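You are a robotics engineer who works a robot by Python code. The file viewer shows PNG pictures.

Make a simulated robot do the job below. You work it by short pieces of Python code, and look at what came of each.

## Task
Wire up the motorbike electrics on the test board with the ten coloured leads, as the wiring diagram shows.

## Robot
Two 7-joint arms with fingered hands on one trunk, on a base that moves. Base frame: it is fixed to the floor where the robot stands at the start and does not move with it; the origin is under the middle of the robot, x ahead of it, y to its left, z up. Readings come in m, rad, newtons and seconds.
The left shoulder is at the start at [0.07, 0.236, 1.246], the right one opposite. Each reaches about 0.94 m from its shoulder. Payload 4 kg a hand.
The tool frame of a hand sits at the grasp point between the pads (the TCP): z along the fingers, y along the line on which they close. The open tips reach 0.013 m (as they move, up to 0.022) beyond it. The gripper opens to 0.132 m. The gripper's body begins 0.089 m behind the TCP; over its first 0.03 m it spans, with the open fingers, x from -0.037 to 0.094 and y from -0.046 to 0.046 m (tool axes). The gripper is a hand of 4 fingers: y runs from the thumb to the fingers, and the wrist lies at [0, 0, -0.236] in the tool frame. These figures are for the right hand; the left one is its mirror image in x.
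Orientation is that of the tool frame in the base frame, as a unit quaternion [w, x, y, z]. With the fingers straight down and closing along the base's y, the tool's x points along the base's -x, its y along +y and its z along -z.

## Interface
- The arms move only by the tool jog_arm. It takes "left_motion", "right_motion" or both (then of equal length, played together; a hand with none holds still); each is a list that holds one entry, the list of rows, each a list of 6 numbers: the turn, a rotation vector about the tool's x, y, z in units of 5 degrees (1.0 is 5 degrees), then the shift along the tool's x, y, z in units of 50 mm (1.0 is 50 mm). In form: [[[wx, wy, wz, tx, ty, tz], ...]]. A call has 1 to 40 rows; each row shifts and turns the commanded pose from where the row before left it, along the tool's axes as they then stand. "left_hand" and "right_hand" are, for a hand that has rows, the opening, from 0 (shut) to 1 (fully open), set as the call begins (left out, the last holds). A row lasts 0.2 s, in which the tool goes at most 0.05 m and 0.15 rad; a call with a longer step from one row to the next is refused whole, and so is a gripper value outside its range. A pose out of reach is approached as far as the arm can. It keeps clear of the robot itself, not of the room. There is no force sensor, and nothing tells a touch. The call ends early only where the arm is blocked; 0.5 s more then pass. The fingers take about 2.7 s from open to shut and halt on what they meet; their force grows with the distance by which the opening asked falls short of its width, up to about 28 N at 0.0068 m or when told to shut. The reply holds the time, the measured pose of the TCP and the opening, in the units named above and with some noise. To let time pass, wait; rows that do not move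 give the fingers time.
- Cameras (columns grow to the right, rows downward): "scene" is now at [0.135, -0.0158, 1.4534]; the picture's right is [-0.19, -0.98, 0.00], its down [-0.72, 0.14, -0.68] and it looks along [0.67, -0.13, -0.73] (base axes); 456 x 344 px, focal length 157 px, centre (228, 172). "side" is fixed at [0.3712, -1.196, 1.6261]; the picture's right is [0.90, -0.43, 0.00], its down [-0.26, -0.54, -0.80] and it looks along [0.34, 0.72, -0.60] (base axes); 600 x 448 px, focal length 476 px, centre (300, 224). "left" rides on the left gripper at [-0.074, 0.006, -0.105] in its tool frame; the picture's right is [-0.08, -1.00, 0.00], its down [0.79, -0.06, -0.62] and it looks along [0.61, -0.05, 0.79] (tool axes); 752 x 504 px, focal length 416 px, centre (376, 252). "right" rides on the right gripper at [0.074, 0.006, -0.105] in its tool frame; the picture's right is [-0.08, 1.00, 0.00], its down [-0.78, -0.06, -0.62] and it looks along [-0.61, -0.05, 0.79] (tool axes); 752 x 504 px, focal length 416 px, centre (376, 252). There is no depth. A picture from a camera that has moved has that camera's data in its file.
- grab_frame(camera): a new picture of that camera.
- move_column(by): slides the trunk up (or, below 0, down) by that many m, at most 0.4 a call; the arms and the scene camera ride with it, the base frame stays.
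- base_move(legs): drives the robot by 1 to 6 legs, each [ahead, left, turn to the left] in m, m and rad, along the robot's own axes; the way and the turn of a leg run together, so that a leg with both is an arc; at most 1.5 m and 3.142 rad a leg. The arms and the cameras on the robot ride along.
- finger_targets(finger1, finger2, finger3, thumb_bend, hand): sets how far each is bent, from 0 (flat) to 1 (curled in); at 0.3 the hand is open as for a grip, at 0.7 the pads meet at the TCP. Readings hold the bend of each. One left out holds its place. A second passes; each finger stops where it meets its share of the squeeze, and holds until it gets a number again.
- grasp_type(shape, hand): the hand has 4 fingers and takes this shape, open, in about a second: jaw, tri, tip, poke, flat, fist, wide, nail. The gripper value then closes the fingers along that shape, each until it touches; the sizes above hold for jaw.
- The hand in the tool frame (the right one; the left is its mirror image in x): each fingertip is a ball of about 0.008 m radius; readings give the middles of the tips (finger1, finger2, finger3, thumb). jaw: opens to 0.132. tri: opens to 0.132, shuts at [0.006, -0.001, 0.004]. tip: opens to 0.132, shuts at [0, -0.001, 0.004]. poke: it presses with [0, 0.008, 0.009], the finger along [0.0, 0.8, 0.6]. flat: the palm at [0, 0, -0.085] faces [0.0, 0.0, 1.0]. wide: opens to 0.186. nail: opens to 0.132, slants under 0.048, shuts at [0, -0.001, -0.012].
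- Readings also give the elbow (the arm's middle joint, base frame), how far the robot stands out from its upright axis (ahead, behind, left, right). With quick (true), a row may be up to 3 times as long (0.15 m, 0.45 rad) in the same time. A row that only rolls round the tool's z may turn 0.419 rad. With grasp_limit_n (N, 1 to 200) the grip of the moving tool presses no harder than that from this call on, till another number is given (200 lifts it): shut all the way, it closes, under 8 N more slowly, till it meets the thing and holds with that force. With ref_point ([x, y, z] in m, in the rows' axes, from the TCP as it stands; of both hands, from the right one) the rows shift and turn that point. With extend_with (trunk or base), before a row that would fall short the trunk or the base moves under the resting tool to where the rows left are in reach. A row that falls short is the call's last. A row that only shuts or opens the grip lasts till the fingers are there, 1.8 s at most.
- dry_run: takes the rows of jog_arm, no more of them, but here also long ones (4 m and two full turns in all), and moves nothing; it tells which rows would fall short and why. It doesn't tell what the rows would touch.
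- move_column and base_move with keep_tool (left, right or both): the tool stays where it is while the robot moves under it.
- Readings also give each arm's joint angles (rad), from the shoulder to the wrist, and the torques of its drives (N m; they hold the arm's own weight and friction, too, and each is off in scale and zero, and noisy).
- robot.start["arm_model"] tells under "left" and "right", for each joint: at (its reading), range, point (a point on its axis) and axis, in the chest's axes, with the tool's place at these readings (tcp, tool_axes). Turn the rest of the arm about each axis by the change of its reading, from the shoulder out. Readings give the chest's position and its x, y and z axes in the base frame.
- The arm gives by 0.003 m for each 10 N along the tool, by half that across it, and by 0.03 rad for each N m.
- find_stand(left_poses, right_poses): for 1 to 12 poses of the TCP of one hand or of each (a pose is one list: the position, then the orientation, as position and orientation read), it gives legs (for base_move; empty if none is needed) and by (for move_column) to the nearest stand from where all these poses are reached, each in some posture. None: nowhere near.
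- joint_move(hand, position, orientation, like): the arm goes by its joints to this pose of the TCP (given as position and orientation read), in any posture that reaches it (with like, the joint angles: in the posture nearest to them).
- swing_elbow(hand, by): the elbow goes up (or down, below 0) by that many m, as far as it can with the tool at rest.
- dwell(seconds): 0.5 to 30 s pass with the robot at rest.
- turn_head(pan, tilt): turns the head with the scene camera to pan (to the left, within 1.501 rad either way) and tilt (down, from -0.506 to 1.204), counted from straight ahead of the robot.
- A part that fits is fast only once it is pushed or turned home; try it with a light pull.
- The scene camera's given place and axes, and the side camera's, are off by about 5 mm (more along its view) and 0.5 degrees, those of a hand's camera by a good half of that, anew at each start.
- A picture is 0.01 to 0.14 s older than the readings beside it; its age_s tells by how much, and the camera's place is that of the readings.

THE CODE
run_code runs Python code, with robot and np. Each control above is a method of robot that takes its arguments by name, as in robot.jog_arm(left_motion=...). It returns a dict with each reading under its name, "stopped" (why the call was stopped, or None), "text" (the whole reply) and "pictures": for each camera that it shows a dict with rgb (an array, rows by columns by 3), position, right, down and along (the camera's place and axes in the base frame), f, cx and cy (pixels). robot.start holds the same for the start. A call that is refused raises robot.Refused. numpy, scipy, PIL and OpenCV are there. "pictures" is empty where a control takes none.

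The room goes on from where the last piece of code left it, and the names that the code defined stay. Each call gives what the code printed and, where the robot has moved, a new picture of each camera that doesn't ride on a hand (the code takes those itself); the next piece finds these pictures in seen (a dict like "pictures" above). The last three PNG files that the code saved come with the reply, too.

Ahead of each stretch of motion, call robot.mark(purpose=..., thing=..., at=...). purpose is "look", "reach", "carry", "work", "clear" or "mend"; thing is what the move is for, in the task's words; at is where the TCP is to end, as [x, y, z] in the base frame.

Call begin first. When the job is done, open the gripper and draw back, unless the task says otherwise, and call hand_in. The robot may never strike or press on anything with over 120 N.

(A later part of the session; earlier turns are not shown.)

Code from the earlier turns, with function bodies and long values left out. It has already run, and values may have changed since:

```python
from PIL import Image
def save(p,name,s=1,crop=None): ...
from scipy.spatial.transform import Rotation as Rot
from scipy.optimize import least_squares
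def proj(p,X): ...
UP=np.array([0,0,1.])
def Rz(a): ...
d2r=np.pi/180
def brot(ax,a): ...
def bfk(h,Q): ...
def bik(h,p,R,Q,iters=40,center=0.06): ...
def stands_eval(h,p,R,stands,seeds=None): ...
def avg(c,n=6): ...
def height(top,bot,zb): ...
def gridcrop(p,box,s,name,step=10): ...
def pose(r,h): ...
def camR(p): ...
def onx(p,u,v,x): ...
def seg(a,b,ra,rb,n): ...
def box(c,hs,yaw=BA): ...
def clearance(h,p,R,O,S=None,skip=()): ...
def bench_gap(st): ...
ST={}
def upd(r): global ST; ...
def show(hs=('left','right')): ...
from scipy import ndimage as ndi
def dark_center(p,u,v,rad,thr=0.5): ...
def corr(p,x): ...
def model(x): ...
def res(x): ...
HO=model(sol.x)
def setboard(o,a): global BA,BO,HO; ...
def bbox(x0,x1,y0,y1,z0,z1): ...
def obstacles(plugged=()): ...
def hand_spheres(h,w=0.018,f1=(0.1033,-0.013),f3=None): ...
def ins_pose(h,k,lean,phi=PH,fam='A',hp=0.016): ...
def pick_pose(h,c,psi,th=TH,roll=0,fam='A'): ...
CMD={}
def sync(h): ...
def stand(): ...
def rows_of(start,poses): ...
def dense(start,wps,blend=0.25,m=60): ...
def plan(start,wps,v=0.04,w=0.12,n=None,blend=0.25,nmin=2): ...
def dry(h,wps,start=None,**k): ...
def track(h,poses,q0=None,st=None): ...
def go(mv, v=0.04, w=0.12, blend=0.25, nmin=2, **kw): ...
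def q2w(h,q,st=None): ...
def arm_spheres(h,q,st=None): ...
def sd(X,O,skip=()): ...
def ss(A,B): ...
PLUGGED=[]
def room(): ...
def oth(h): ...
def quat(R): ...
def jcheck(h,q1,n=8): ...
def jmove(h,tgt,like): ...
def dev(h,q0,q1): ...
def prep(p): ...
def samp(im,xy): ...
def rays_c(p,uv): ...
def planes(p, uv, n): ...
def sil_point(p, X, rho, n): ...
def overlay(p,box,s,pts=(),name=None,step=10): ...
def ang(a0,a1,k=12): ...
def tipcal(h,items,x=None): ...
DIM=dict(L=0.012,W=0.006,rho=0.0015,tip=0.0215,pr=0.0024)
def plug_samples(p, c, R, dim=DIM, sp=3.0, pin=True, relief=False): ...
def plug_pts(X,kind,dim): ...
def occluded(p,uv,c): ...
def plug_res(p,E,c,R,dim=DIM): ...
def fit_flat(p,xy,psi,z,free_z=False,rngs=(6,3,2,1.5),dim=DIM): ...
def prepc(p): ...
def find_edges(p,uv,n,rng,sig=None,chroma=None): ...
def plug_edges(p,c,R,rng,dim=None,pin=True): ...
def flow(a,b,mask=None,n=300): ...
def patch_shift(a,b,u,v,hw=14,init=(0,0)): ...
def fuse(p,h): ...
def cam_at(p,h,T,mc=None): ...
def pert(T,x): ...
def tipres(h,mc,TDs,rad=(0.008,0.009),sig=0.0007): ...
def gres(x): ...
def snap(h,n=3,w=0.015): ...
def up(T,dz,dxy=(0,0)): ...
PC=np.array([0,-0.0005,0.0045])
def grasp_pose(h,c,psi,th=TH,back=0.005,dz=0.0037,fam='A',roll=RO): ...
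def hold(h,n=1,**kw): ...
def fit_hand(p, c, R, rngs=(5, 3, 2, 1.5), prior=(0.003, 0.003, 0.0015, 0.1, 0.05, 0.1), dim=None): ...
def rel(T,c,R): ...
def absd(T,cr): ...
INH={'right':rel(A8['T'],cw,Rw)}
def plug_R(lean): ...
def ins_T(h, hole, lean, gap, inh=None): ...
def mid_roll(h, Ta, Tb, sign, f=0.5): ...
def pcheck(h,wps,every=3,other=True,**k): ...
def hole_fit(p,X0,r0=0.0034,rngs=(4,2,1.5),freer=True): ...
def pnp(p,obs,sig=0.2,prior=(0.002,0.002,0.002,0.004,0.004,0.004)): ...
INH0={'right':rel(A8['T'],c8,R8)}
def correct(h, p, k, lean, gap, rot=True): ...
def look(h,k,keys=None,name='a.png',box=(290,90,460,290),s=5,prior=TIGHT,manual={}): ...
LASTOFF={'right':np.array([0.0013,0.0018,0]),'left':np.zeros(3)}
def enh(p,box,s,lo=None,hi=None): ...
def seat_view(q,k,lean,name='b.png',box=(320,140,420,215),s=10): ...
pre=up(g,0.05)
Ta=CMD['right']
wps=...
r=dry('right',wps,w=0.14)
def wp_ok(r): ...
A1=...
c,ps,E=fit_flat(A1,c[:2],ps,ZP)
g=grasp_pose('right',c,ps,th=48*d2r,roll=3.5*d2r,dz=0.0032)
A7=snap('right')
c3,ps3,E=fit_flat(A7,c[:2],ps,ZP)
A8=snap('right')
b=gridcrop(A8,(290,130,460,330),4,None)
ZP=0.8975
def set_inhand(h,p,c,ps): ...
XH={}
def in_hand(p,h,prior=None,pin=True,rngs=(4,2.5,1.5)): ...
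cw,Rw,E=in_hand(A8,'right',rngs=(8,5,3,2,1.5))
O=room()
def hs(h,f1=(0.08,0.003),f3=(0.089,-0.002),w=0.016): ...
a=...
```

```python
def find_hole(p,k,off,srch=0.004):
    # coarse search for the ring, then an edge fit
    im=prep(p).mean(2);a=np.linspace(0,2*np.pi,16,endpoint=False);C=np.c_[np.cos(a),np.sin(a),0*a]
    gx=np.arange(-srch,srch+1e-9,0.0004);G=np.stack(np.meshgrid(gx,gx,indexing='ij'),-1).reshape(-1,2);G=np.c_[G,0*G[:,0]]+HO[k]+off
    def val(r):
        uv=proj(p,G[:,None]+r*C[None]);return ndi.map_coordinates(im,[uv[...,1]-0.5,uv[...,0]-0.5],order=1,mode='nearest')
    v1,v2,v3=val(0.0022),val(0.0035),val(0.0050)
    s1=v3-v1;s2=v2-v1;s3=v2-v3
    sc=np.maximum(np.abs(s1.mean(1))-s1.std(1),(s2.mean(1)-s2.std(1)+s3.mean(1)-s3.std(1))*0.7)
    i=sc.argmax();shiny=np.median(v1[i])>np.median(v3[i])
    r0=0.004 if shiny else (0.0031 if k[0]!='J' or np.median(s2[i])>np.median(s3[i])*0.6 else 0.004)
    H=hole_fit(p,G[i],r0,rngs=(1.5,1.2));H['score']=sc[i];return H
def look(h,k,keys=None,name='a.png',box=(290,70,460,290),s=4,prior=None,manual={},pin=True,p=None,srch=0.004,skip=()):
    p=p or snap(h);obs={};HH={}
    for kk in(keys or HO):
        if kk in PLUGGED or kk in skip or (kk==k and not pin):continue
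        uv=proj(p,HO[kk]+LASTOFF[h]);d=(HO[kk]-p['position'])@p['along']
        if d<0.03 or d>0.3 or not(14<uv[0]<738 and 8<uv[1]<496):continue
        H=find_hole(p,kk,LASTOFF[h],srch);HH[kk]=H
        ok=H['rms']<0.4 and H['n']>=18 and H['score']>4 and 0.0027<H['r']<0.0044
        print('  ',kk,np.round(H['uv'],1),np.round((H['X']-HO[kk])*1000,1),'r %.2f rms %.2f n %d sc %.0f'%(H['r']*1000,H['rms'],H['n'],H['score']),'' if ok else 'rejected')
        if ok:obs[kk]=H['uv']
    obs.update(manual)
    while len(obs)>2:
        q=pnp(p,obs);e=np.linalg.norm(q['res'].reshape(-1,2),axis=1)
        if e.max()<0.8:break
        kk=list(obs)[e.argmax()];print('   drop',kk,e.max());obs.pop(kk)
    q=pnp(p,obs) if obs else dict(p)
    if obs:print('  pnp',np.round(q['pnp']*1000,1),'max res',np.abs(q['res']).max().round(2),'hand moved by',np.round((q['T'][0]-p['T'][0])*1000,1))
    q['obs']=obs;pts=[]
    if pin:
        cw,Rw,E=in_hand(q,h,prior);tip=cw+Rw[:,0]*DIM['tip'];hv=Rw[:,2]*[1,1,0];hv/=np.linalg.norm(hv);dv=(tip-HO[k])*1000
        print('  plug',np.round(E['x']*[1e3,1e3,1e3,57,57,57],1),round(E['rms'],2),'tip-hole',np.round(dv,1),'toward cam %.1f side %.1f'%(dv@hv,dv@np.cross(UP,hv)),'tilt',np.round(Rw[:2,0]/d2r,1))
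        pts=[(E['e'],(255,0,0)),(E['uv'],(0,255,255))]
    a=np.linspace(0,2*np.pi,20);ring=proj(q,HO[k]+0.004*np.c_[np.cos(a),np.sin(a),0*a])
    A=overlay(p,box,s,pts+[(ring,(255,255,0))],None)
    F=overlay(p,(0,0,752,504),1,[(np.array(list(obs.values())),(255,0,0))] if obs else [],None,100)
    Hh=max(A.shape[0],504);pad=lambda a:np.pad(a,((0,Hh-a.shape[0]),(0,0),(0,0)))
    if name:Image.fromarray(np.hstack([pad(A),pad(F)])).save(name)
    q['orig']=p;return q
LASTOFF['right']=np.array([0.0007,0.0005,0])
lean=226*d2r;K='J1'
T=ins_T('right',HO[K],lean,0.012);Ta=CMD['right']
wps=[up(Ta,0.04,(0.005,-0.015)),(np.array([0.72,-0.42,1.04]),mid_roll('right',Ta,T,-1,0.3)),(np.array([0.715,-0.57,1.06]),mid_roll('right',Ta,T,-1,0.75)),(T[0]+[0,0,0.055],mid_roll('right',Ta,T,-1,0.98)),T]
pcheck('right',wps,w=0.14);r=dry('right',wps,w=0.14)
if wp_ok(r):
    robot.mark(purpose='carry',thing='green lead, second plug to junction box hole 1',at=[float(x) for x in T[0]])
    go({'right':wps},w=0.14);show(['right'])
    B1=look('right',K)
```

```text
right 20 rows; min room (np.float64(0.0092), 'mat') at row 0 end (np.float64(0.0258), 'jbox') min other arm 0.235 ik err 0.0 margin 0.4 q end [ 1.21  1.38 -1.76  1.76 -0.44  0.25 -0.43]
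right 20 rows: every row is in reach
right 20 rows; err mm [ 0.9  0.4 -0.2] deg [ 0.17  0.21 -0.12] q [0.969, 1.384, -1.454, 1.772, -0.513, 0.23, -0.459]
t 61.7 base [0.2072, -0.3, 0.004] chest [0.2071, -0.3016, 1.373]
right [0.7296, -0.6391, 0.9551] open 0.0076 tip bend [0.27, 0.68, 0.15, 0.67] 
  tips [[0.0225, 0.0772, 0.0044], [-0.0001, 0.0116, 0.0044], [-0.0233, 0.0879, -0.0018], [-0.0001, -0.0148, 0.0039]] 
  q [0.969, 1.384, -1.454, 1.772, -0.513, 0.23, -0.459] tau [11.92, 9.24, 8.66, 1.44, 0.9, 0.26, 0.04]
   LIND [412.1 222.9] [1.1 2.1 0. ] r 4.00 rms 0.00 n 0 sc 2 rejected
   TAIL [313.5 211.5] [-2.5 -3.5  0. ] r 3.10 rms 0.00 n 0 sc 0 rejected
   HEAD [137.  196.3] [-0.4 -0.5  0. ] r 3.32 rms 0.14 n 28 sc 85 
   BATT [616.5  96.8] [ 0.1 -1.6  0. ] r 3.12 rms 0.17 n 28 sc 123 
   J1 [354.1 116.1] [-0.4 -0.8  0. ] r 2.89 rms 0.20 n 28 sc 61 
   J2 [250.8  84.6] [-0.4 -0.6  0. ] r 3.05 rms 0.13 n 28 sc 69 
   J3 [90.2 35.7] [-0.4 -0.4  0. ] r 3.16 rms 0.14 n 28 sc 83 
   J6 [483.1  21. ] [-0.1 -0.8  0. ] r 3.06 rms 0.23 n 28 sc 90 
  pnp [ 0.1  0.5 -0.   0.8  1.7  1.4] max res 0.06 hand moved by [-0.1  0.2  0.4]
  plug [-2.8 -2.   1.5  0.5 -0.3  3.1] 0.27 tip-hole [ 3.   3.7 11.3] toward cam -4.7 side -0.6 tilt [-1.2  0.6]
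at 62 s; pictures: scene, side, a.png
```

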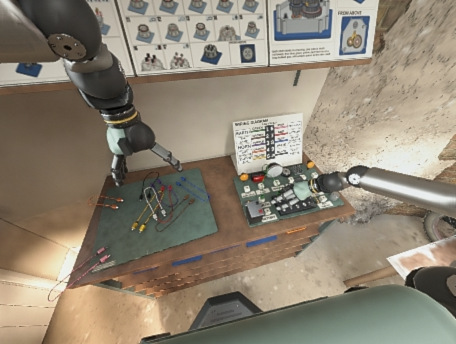

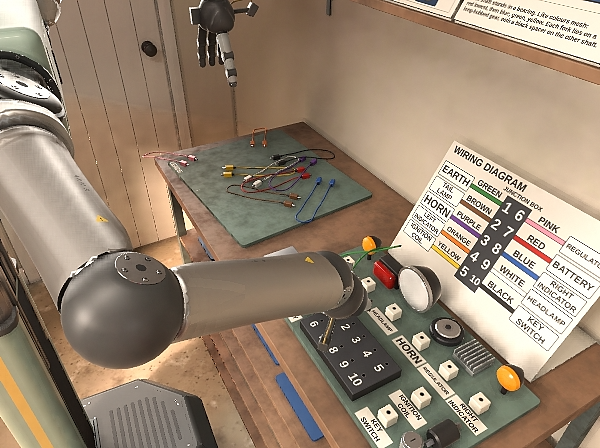

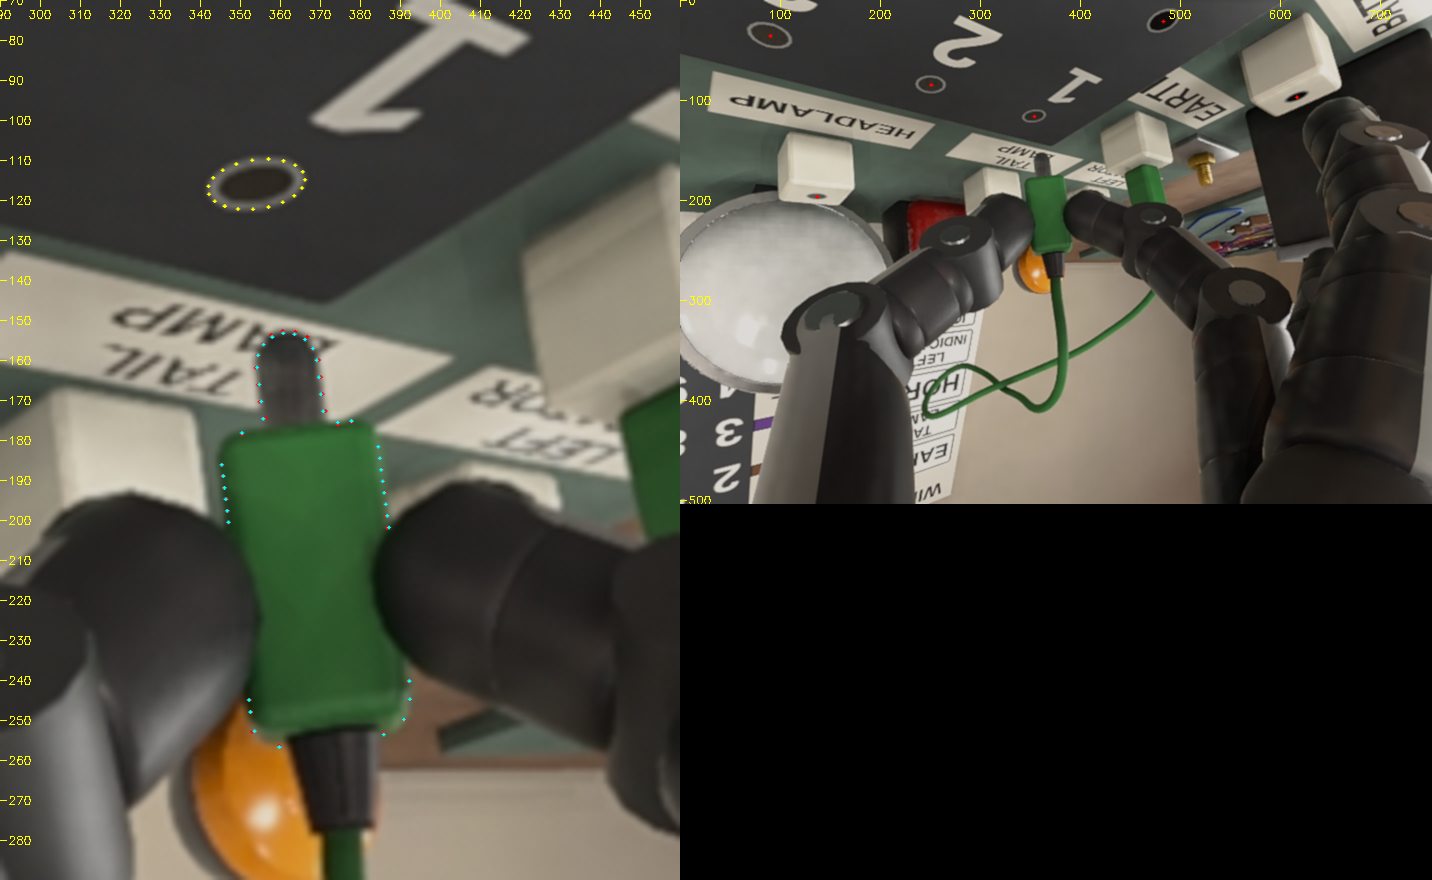

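```python
def rob(r,s): return np.sign(r)*s*np.sqrt(np.log1p((r/s)**2))
def in_hand(p,h,prior=None,pin=True,rngs=(4,2.5,1.5)):
    c0,R0_=INH0[h];pc=PC
    def mk(x):
        Rd=R0_@Rot.from_rotvec([x[3],x[4],x[5]]).as_matrix()@R0_.T
        return absd(p['T'],(pc+Rd@(c0-pc)+x[:3],Rd@R0_))
    pr=np.r_[prior or (0.00005,0.003,0.003,0.03,0.002,0.1),0.7];x=np.r_[XH.get(h,np.array([0,0,-0.0018,0,0,0.]))[:6],0]
    for rng in rngs:
        E=plug_edges(p,*mk(x),rng,pin=pin)
        x=least_squares(lambda y:np.r_[rob((plug_res(p,E,*mk(y),DIM)+y[6]*E['w'])/0.5,max(1,rng)),y/pr],x,x_scale=[1e-3]*3+[0.05]*3+[1]).x
    E=plug_edges(p,*mk(x),1.5,pin=pin);E['rms']=np.sqrt(np.mean((plug_res(p,E,*mk(x),DIM)+x[6]*E['w'])**2));E['x']=x[:6];E['bias']=x[6];XH[h]=x[:6]
    cw,Rw=mk(x);INH[h]=rel(p['T'],cw,Rw);return cw,Rw,E
XH['right']=np.array([0,-0.002,-0.002,0,0,0.06])
B1=look('right',K,['HEAD','BATT','J1','J2','J3','J6'],p=B1['orig'])
```

```text
HEAD [137.  196.3] [-0.4 -0.5  0. ] r 3.32 rms 0.14 n 28 sc 85 
   BATT [616.5  96.8] [ 0.1 -1.6  0. ] r 3.12 rms 0.17 n 28 sc 123 
   J1 [354.1 116.1] [-0.4 -0.8  0. ] r 2.89 rms 0.20 n 28 sc 61 
   J2 [250.8  84.6] [-0.4 -0.6  0. ] r 3.05 rms 0.13 n 28 sc 69 
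   J3 [90.2 35.7] [-0.4 -0.4  0. ] r 3.16 rms 0.14 n 28 sc 83 
   J6 [483.1  21. ] [-0.1 -0.8  0. ] r 3.06 rms 0.23 n 28 sc 90 
  pnp [ 0.1  0.5 -0.   0.8  1.7  1.4] max res 0.06 hand moved by [-0.1  0.2  0.4]
  plug [-0.  -1.8 -3.   0.9  0.   2.9] 0.28 tip-hole [-0.4  0.1 12.7] toward cam 0.2 side -0.4 tilt [-1.1  1. ]
at 62 s; pictures: a.png
```

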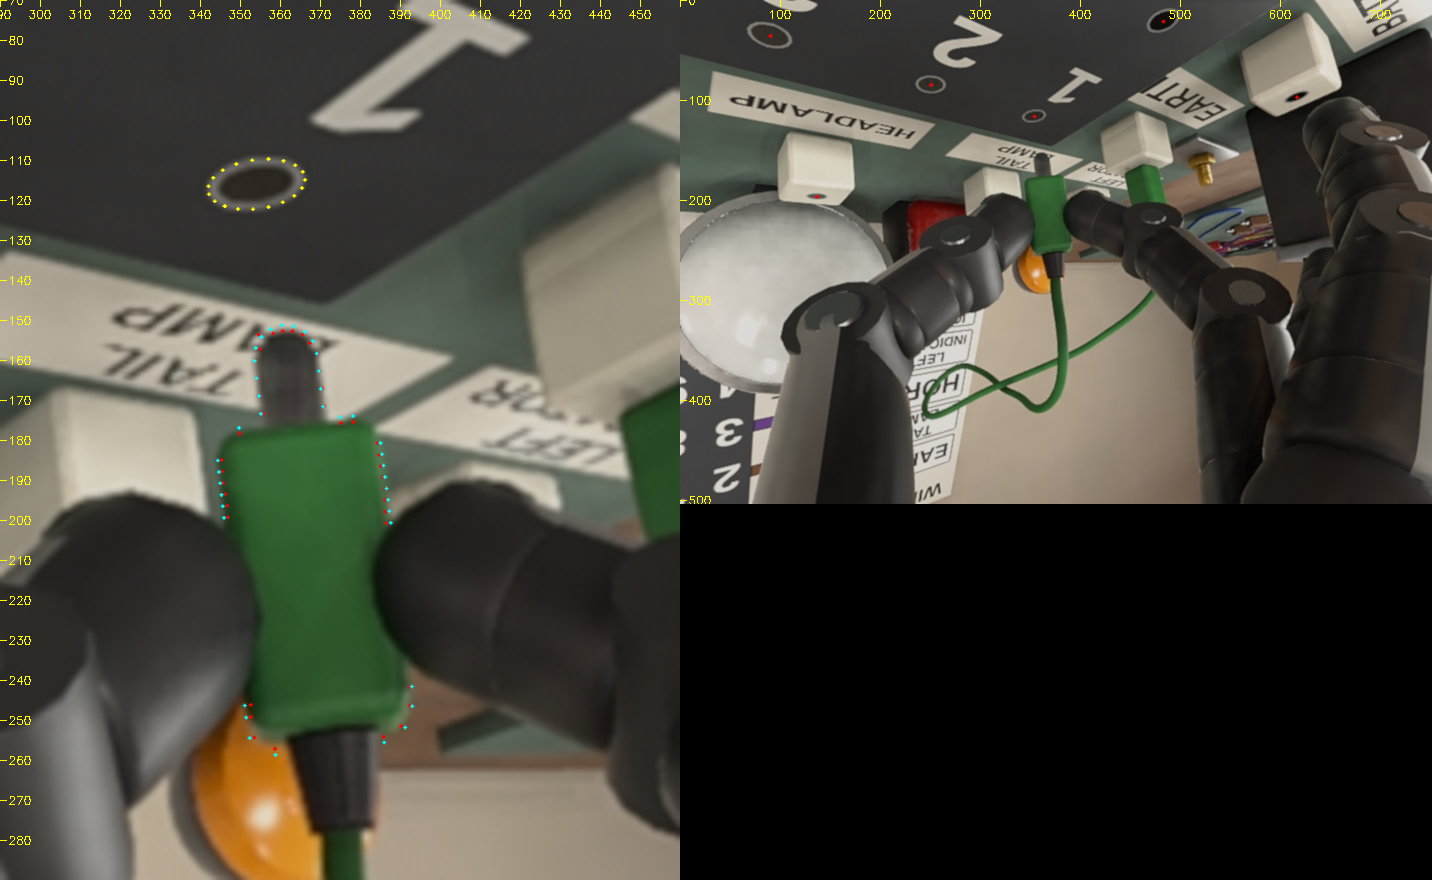

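```python
robot.mark(purpose='work',thing='green lead, push plug into junction box hole 1',at=[float(x) for x in HO[K]+[0,0,0.02]])
hv=np.array([np.cos(lean),np.sin(lean),0]);sv=np.cross(UP,hv)
T=correct('right',B1,K,lean,-0.002);T=(T[0]+0.0004*hv,T[1])
go({'right':[up(T,0.005),T]},v=0.006,blend=0.15)
print(ST['right_joint torques'])
def seat_view(q,k,lean,gap=-0.01,name='b.png',box=(325,130,415,200),s=10):
    Rw=plug_R(lean);c=HO[k]+[0,0,DIM['tip']+gap];X,N,kind=plug_samples(q,c,Rw,pin=False);Y,r=plug_pts(X,kind,DIM)
    a=np.linspace(0,2*np.pi,24);C=np.c_[np.cos(a),np.sin(a),0*a]
    return overlay(q,box,s,[(sil_point(q,Y@Rw.T+c,r,N),(0,255,255)),(proj(q,HO[k]+0.0025*C),(255,0,0)),(proj(q,HO[k]+0.004*C),(255,255,0))],name)
B2=look('right',K,['HEAD','BATT','J2','J3','J6','J7'],pin=False)
seat_view(B2,K,lean,-0.002);
```

```text
right 4 rows; err mm [ 1.9 -0.4  2.9] deg [ 0.1  -0.22 -0.12] q [0.988, 1.361, -1.518, 1.738, -0.471, 0.239, -0.52]
[9.91, 7.22, 7.05, 0.68, 0.55, 0.1, 0.0]
   HEAD [132.7 217.3] [5.6 0.9 0. ] r 3.48 rms 0.15 n 28 sc 70 
   BATT [619.1 144.4] [2.7 2.2 0. ] r 2.56 rms 0.39 n 26 sc 3 rejected
   J2 [262.1 125.7] [2.6 0.8 0. ] r 4.12 rms 0.38 n 28 sc 56 
   J3 [100.6  80.5] [2.6 0.  0. ] r 4.03 rms 0.36 n 28 sc 76 
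   J6 [503.2  78.1] [1.4 1.3 0. ] r 3.10 rms 0.28 n 28 sc 67 
   J7 [402.7  10.5] [1.3 0.6 0. ] r 3.21 rms 0.18 n 21 sc 36 
  pnp [ 0.4 -1.   0.1  1.8  1.6  2.3] max res 0.15 hand moved by [-0.6  0.5 -1.2]
at 63 s; pictures: scene, side, a.png, b.png
```

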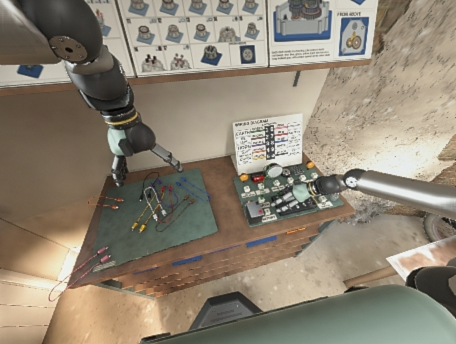

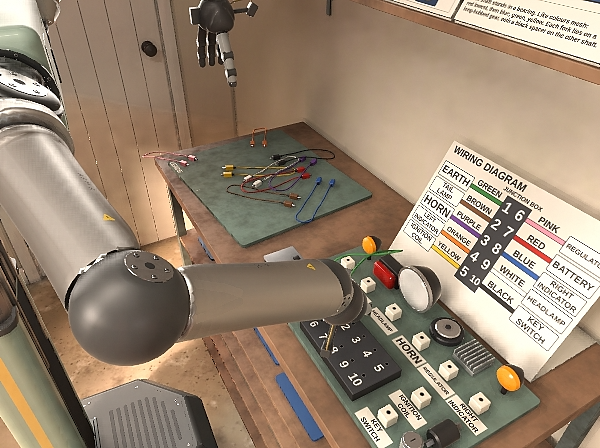

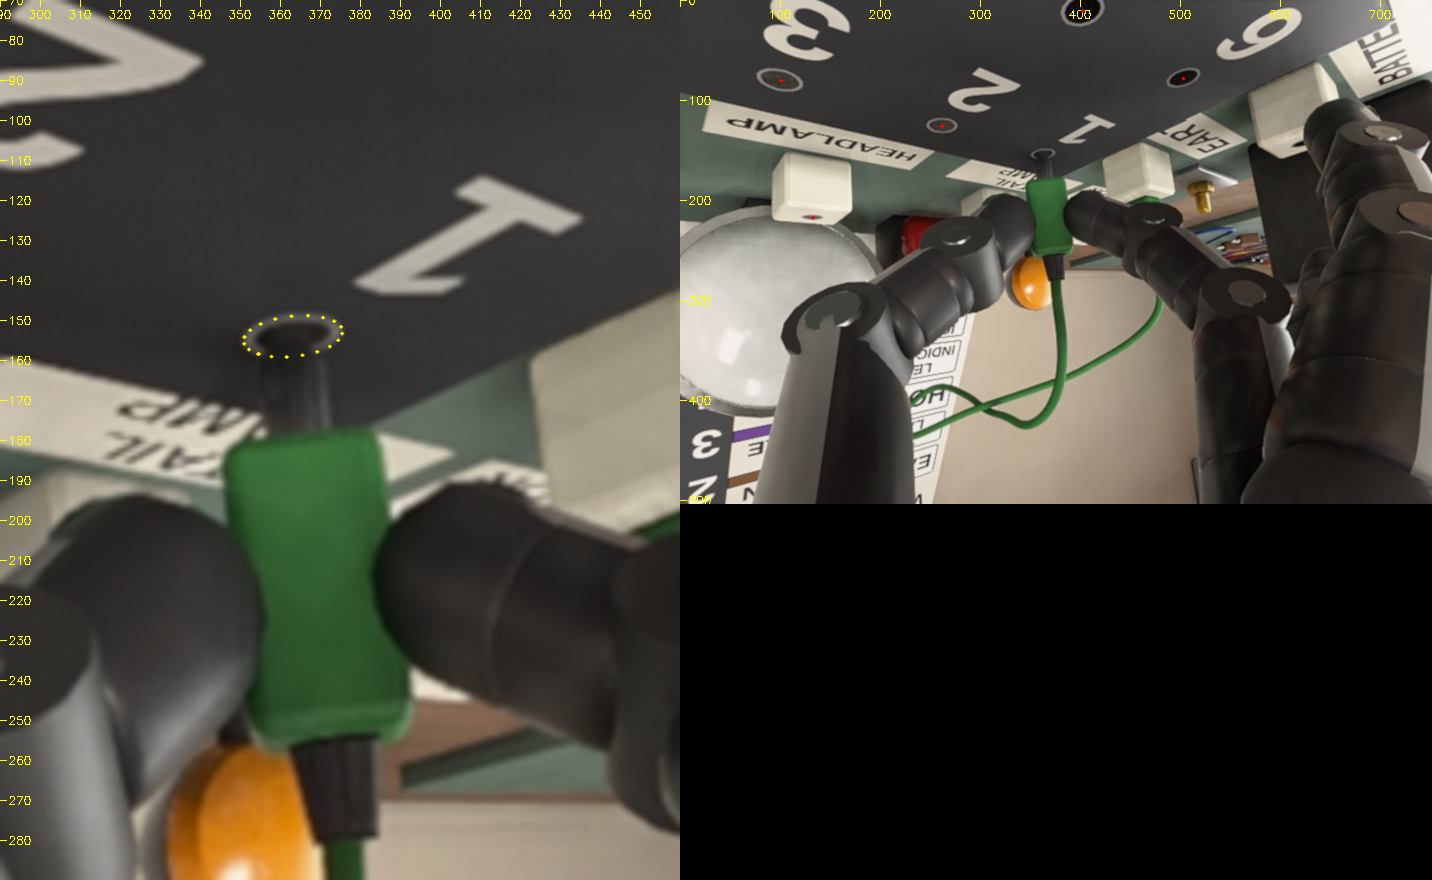

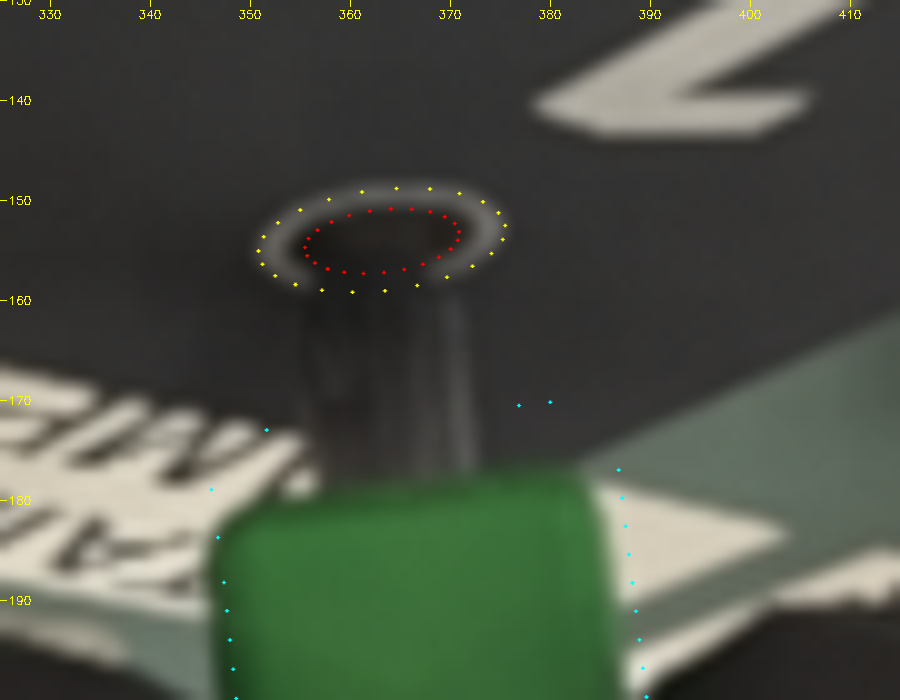

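```python
cw,Rw,E=in_hand(B2,'right',pin=False);tip=cw+Rw[:,0]*DIM['tip'];dv=(tip-HO[K])*1000;print(E['x']*[1e3,1e3,1e3,57,57,57],E['bias'],dv,dv@hv,dv@sv)
o=B2['position'];d=tip-o
for zz in(0,-0.0005,-0.001):
    X=o+d*(HO[K][2]+zz-o[2])/d[2];print(zz,((X-HO[K])*1000)@hv)
bx=(340,140,390,190)
save(np.hstack([enh(B1,bx,12,10,200),enh(B2,bx,12,15,100)]),'a.png')
```

```text
[-0.0024 -1.5276 -3.5964  0.5156  0.001   3.1239] -0.713358846206447 [-0.087  -1.0821 -0.2007] 0.8388471701702132 0.689051817138886
0 1.3001764118124455
-0.0005 0.15070014614009658
-0.001 -0.9987761195324892
at 63 s; pictures: a.png
```

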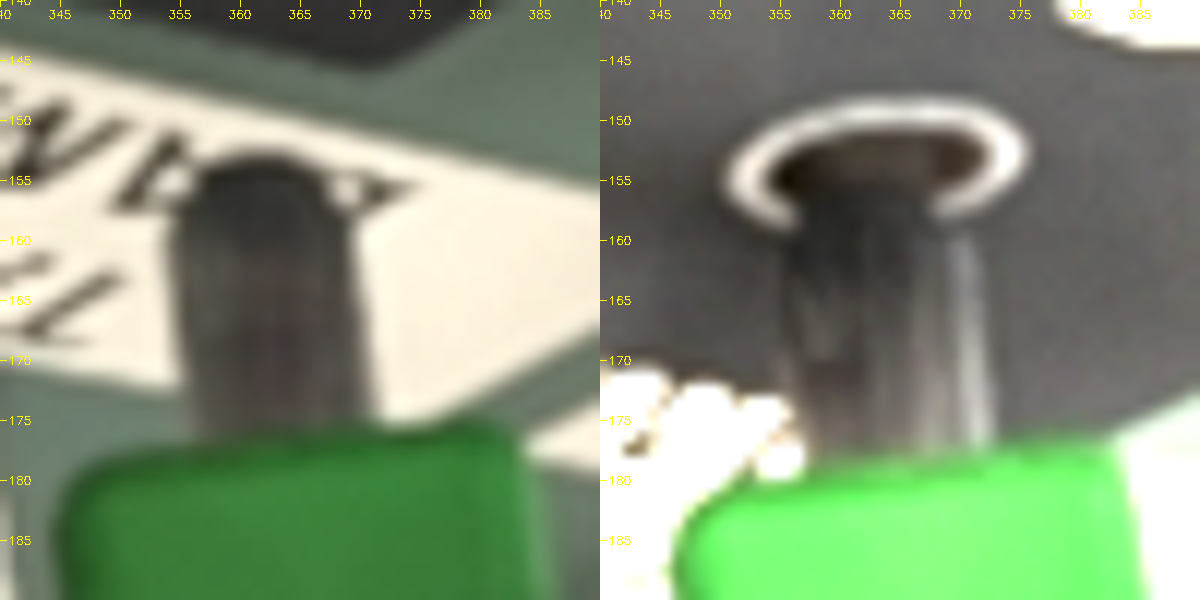

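```python
T=(CMD['right'][0]+0.0018*hv-0.0003*sv,CMD['right'][1])
go({'right':[up(CMD['right'],0.002),up(T,0.002),up(T,-0.001)]},v=0.002,blend=0.1)
print(ST['right_joint torques'])
B3=look('right',K,['HEAD','BATT','J2','J3','J6','J7'],pin=False,name=None)
cw,Rw,E=in_hand(B3,'right',pin=False);tip=cw+Rw[:,0]*DIM['tip'];dv=(tip-HO[K])*1000;print(E['x']*[1e3,1e3,1e3,57,57,57],E['bias'],dv,dv@hv,dv@sv)
a=seat_view(B3,K,lean,-0.002,None,box=bx,s=12);save(np.hstack([a,enh(B3,bx,12,15,100)]),'a.png')
```

```text
right 5 rows; err mm [ 0.2 -1.1  2.4] deg [ 0.2  -0.17 -0.08] q [0.984, 1.367, -1.517, 1.742, -0.469, 0.241, -0.52]
[10.22, 8.69, 7.59, 1.05, 0.66, 0.22, 0.02]
   HEAD [134.7 220.8] [ 1.2 -0.4  0. ] r 3.44 rms 0.17 n 28 sc 76 
   BATT [615.8 148.1] [ 0.6 -0.8  0. ] r 3.01 rms 0.23 n 27 sc 53 
   J2 [262.4 132.7] [ 0.2 -0.5  0. ] r 4.05 rms 0.37 n 28 sc 60 
   J3 [105.8  90.7] [ 0.2 -0.6  0. ] r 3.96 rms 0.36 n 28 sc 78 
   J6 [497.4  86.4] [-0.  -0.5  0. ] r 3.03 rms 0.25 n 28 sc 67 
   J7 [398.3  23.8] [-0.1 -0.6  0. ] r 3.15 rms 0.22 n 28 sc 104 
   drop BATT 1.3026326051149018
  pnp [0.1 0.1 0.6 1.5 1.6 1.7] max res 0.16 hand moved by [ 0.1  0.7 -0.1]
[-0.0024 -1.6305 -3.3611 -0.0152  0.0034  2.7964] -1.0221555063650305 [-2.4212 -2.432  -0.8905] 3.431325330891195 -0.05226946135622413
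at 65 s; pictures: scene, side, a.png
```

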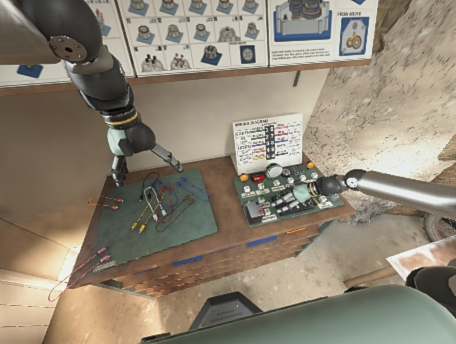

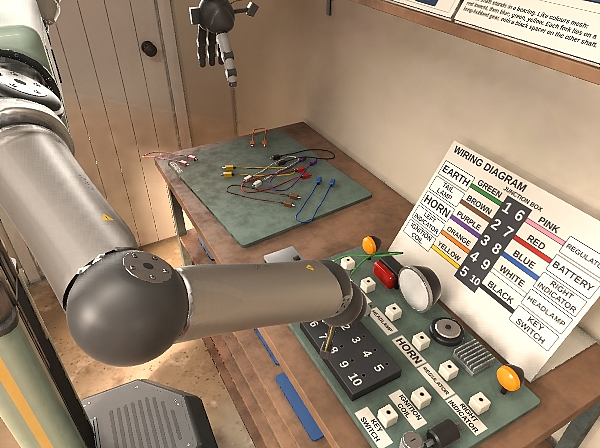

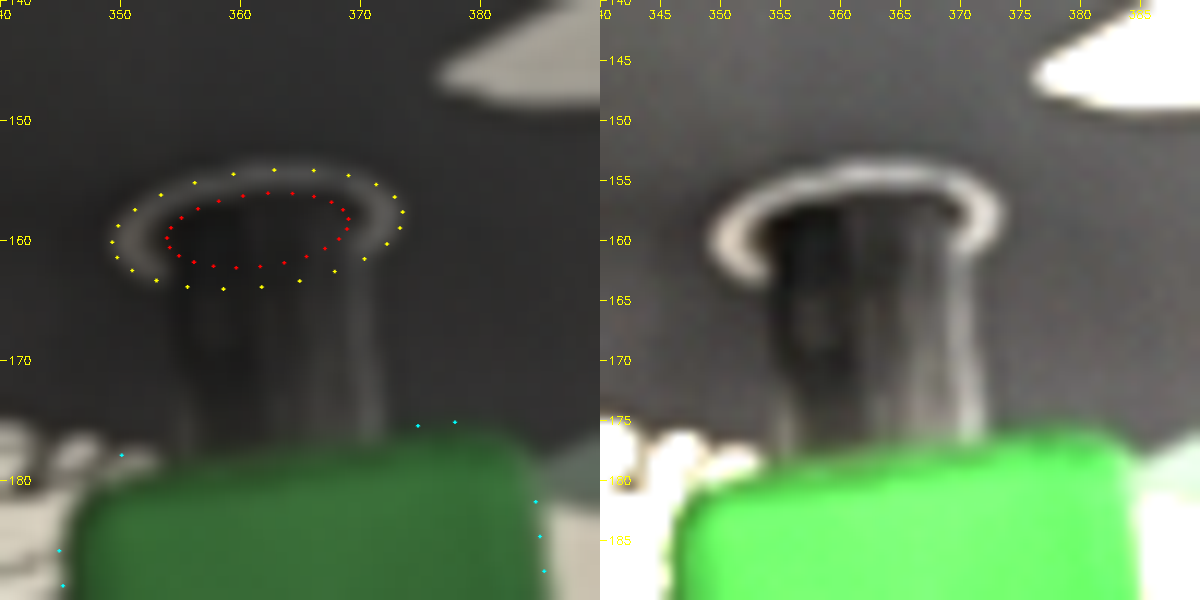

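```python
T=(CMD['right'][0]-0.0007*hv,CMD['right'][1])
go({'right':[up(T,-0.013)]},v=0.003)
show(['right'])
B4=look('right',K,['HEAD','J2','J3','J6','J7'],pin=False,name='a.png')
seat_view(B4,K,lean,-0.010,'b.png',box=(325,150,415,215));
bx=(340,225,405,290)
save(np.hstack([enh(A7,bx,6),enh(A8,bx,6),enh(B1,bx,6),enh(B3,bx,6)]),'c.png')
```

```text
right 6 rows; err mm [ 0.1 -1.3  5.3] deg [ 0.1  -0.22 -0.12] q [0.965, 1.349, -1.522, 1.717, -0.449, 0.244, -0.531]
t 66.1 base [0.2072, -0.3, 0.004] chest [0.2065, -0.2995, 1.3748]
right [0.7275, -0.6415, 0.9318] open 0.0088 tip bend [0.27, 0.68, 0.27, 0.67] 
  tips [[0.0241, 0.078, 0.0044], [-0.0001, 0.0116, 0.0044], [-0.0225, 0.0778, 0.0042], [0.0006, -0.0132, 0.0028]] 
  q [0.965, 1.349, -1.522, 1.717, -0.449, 0.244, -0.531] tau [8.01, 7.5, 5.18, 0.78, 0.1, -0.36, -0.06]
   HEAD [135.9 242.8] [-0.  -0.3  0. ] r 3.54 rms 0.20 n 28 sc 67 
   J2 [266.6 166.2] [-0.5 -0.4  0. ] r 4.01 rms 0.43 n 28 sc 48 rejected
   J3 [107.1 133.5] [-0.5 -0.3  0. ] r 3.96 rms 0.42 n 28 sc 71 rejected
   J6 [507.1 122.5] [-0.4 -0.6  0. ] r 2.98 rms 0.33 n 28 sc 58 
   J7 [408.1  70.5] [-0.5 -0.5  0. ] r 3.13 rms 0.21 n 28 sc 85 
  pnp [-0.1  0.5  0.4  2.4  1.1  0.4] max res 0.03 hand moved by [0.3 0.3 0.1]
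at 66 s; pictures: scene, side, a.png, b.png, c.png
```

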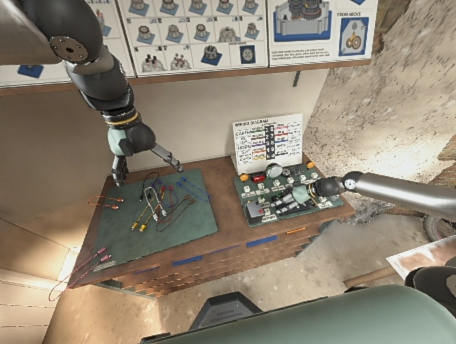

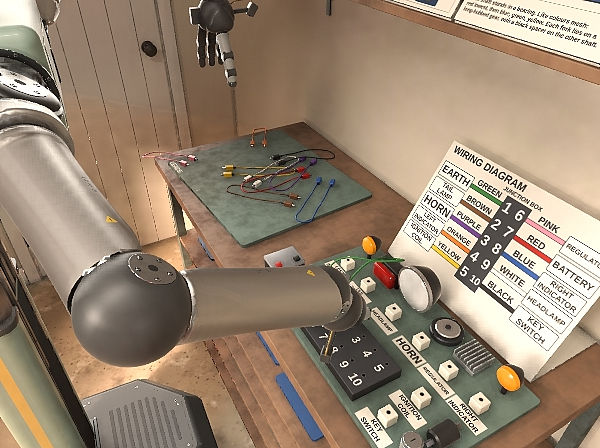

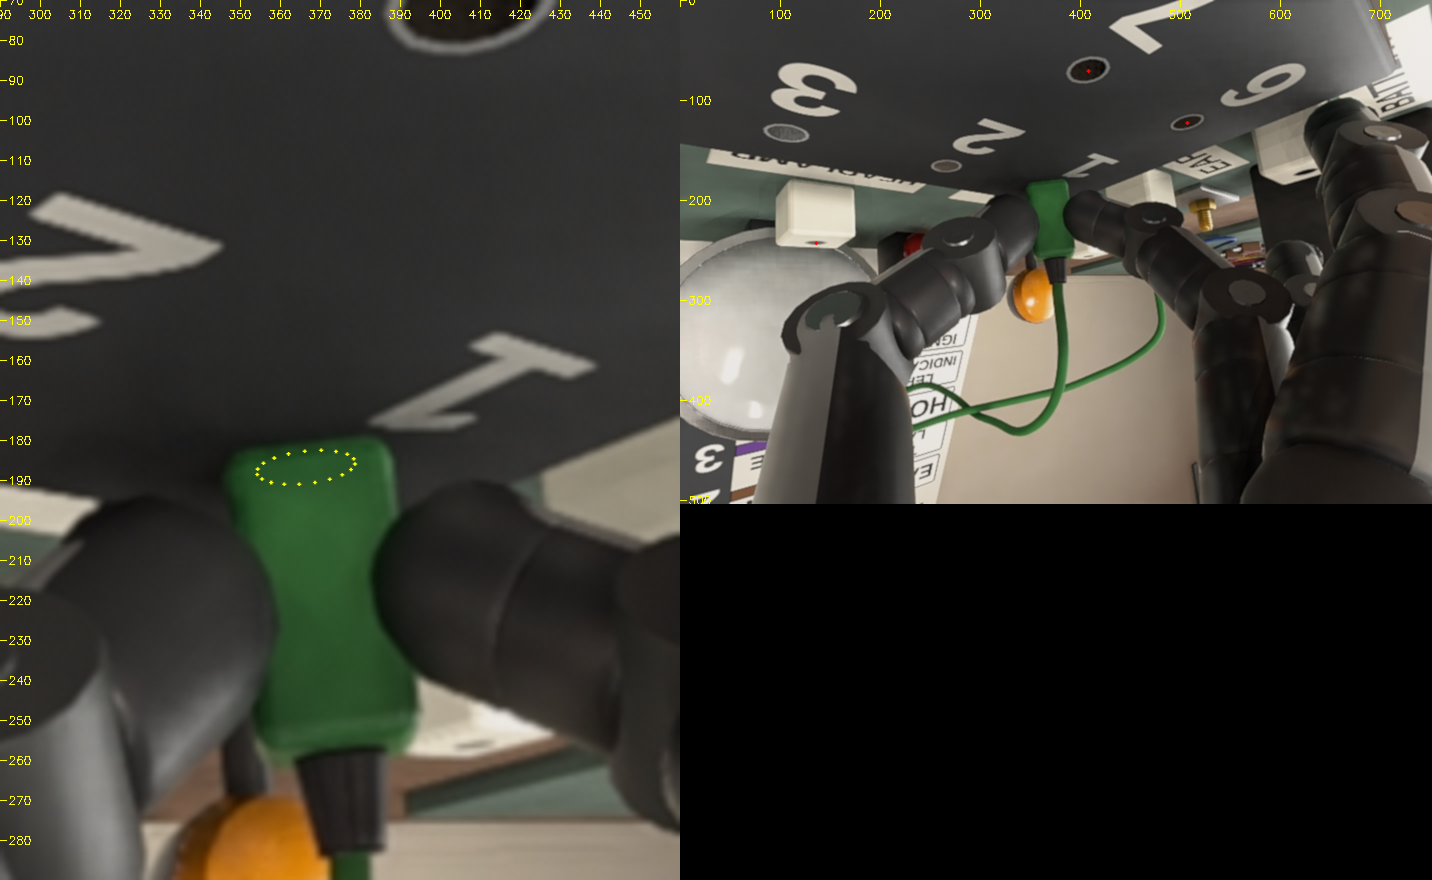

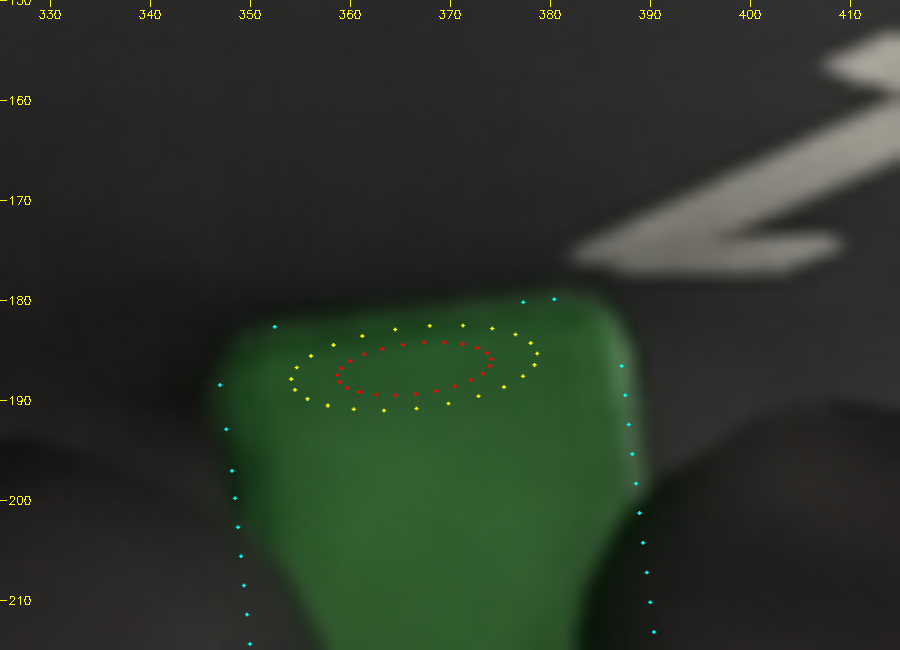

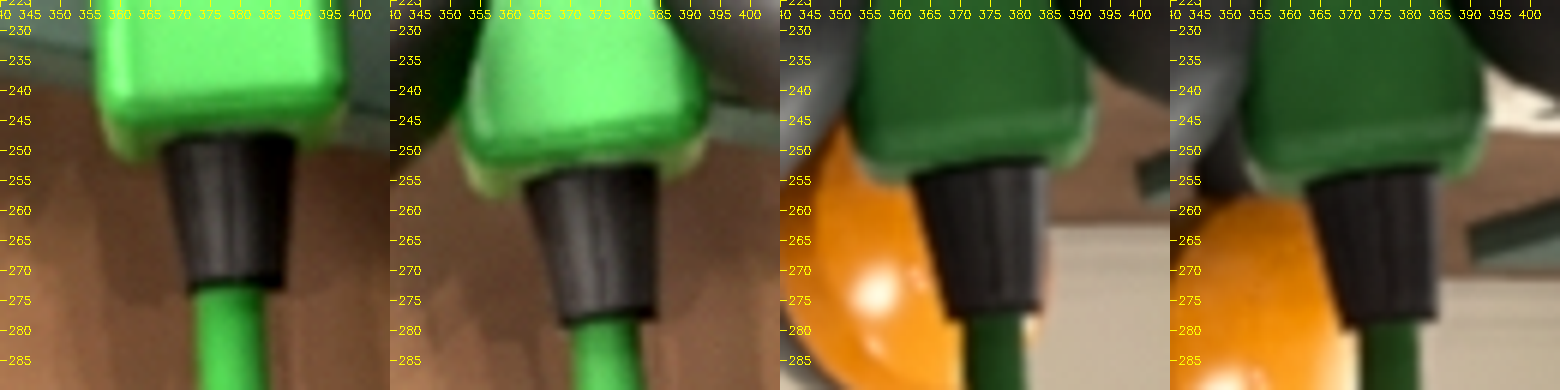

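```python
def in_hand(p,h,prior=None,pin=True,rngs=(4,2.5,1.5)):
    # x: shift and turn in the plug's own frame, turned about the pinch
    c0,R0_=INH0[h];pc=PC
    def mk(x):
        Rd=R0_@Rot.from_rotvec([x[3],x[4],x[5]]).as_matrix()@R0_.T
        return absd(p['T'],(pc+Rd@(c0-pc)+R0_@x[:3],Rd@R0_))
    pr=np.r_[prior or (0.003,0.003,0.00005,0.03,0.002,0.1),0.7];x=np.r_[XH.get(h,np.array([-0.0014,0,0,0,0,0.04]))[:6],0]
    for rng in rngs:
        E=plug_edges(p,*mk(x),rng,pin=pin)
        x=least_squares(lambda y:np.r_[rob((plug_res(p,E,*mk(y),DIM)+y[6]*E['w'])/0.5,max(1,rng)),y/pr],x,x_scale=[1e-3]*3+[0.05]*3+[1]).x
    E=plug_edges(p,*mk(x),1.5,pin=pin);E['rms']=np.sqrt(np.mean((plug_res(p,E,*mk(x),DIM)+x[6]*E['w'])**2));E['x']=x[:6];E['bias']=x[6];XH[h]=x[:6]
    cw,Rw=mk(x);INH[h]=rel(p['T'],cw,Rw);return cw,Rw,E
XH['right']=np.array([-0.0018,0.0018,0,0,0,0.05])
for nm,q in(('B1',B1),('B2',B2),('B3',B3),('B4',B4)):
    cw,Rw,E=in_hand(q,'right',pin=nm=='B1');dv=(cw+Rw[:,0]*DIM['tip']-HO[K])*1000;print(nm,np.round(E['x']*[1e3,1e3,1e3,57,57,57],1),round(E['bias'],2),'z %.1f cam %.1f side %.1f'%(dv[2],dv@hv,dv@sv),np.round(Rw[:2,0]/d2r,1))
go({'right':[up(CMD['right'],-0.002)]},v=0.002);z1=ST['right_position'][2];B5=snap('right')
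go({'right':[up(CMD['right'],0.009)]},v=0.004);z2=ST['right_position'][2];print(ST['right_joint torques'])
B6=look('right',K,['HEAD','J2','J3','J6','J7'],pin=False,name=None)
bx=(335,160,440,215)
save(np.vstack([seat_view(B4,K,lean,-0.010,None,box=bx,s=8),gridcrop(B5,bx,8,None),seat_view(B6,K,lean,-0.010,None,box=bx,s=8)]),'a.png')
```

```text
B1 [-1.8  1.9 -0.   0.8 -0.   2.8] -0.34 z 12.4 cam -1.7 side -0.4 [-1.2  1. ]
B2 [-2.3  1.7 -0.   0.6 -0.   2.8] -0.68 z -0.5 cam -1.5 side 0.5 [ 0.3 -0.1]
B3 [-2.   1.7 -0.  -0.3  0.   3.2] -0.8 z -1.4 cam 1.3 side -0.0 [ 0.5 -0.3]
B4 [-3.2  1.4 -0.   0.8 -0.   1.6] -0.04 z -10.0 cam 0.8 side -0.3 [-0.5  0.8]
right 2 rows; err mm [-0.  -1.4  6.8] deg [ 0.23 -0.39 -0.26] q [0.962, 1.347, -1.522, 1.714, -0.442, 0.244, -0.534]
right 4 rows; err mm [-0.4 -1.1  0.3] deg [-0.01  0.01 -0.12] q [0.967, 1.356, -1.517, 1.731, -0.456, 0.236, -0.527]
[11.92, 7.4, 8.91, 2.71, 1.32, 1.01, 0.0]
   HEAD [134.3 241.2] [2.7 0.2 0. ] r 3.55 rms 0.24 n 28 sc 68 
   J2 [263.5 162.5] [0.8 0.1 0. ] r 4.08 rms 0.42 n 28 sc 49 rejected
   J3 [104.2 128.6] [ 0.9 -0.2  0. ] r 4.00 rms 0.38 n 28 sc 66 
   J6 [502.3 117.9] [0.2 0.2 0. ] r 3.03 rms 0.29 n 28 sc 55 
   J7 [402.2  64.6] [ 0.2 -0.1  0. ] r 3.17 rms 0.22 n 28 sc 74 
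  pnp [-0.  -0.2  0.6  1.   1.8  2.3] max res 0.15 hand moved by [ 0.1  0.5 -0.4]
at 68 s; pictures: scene, side, a.png
```

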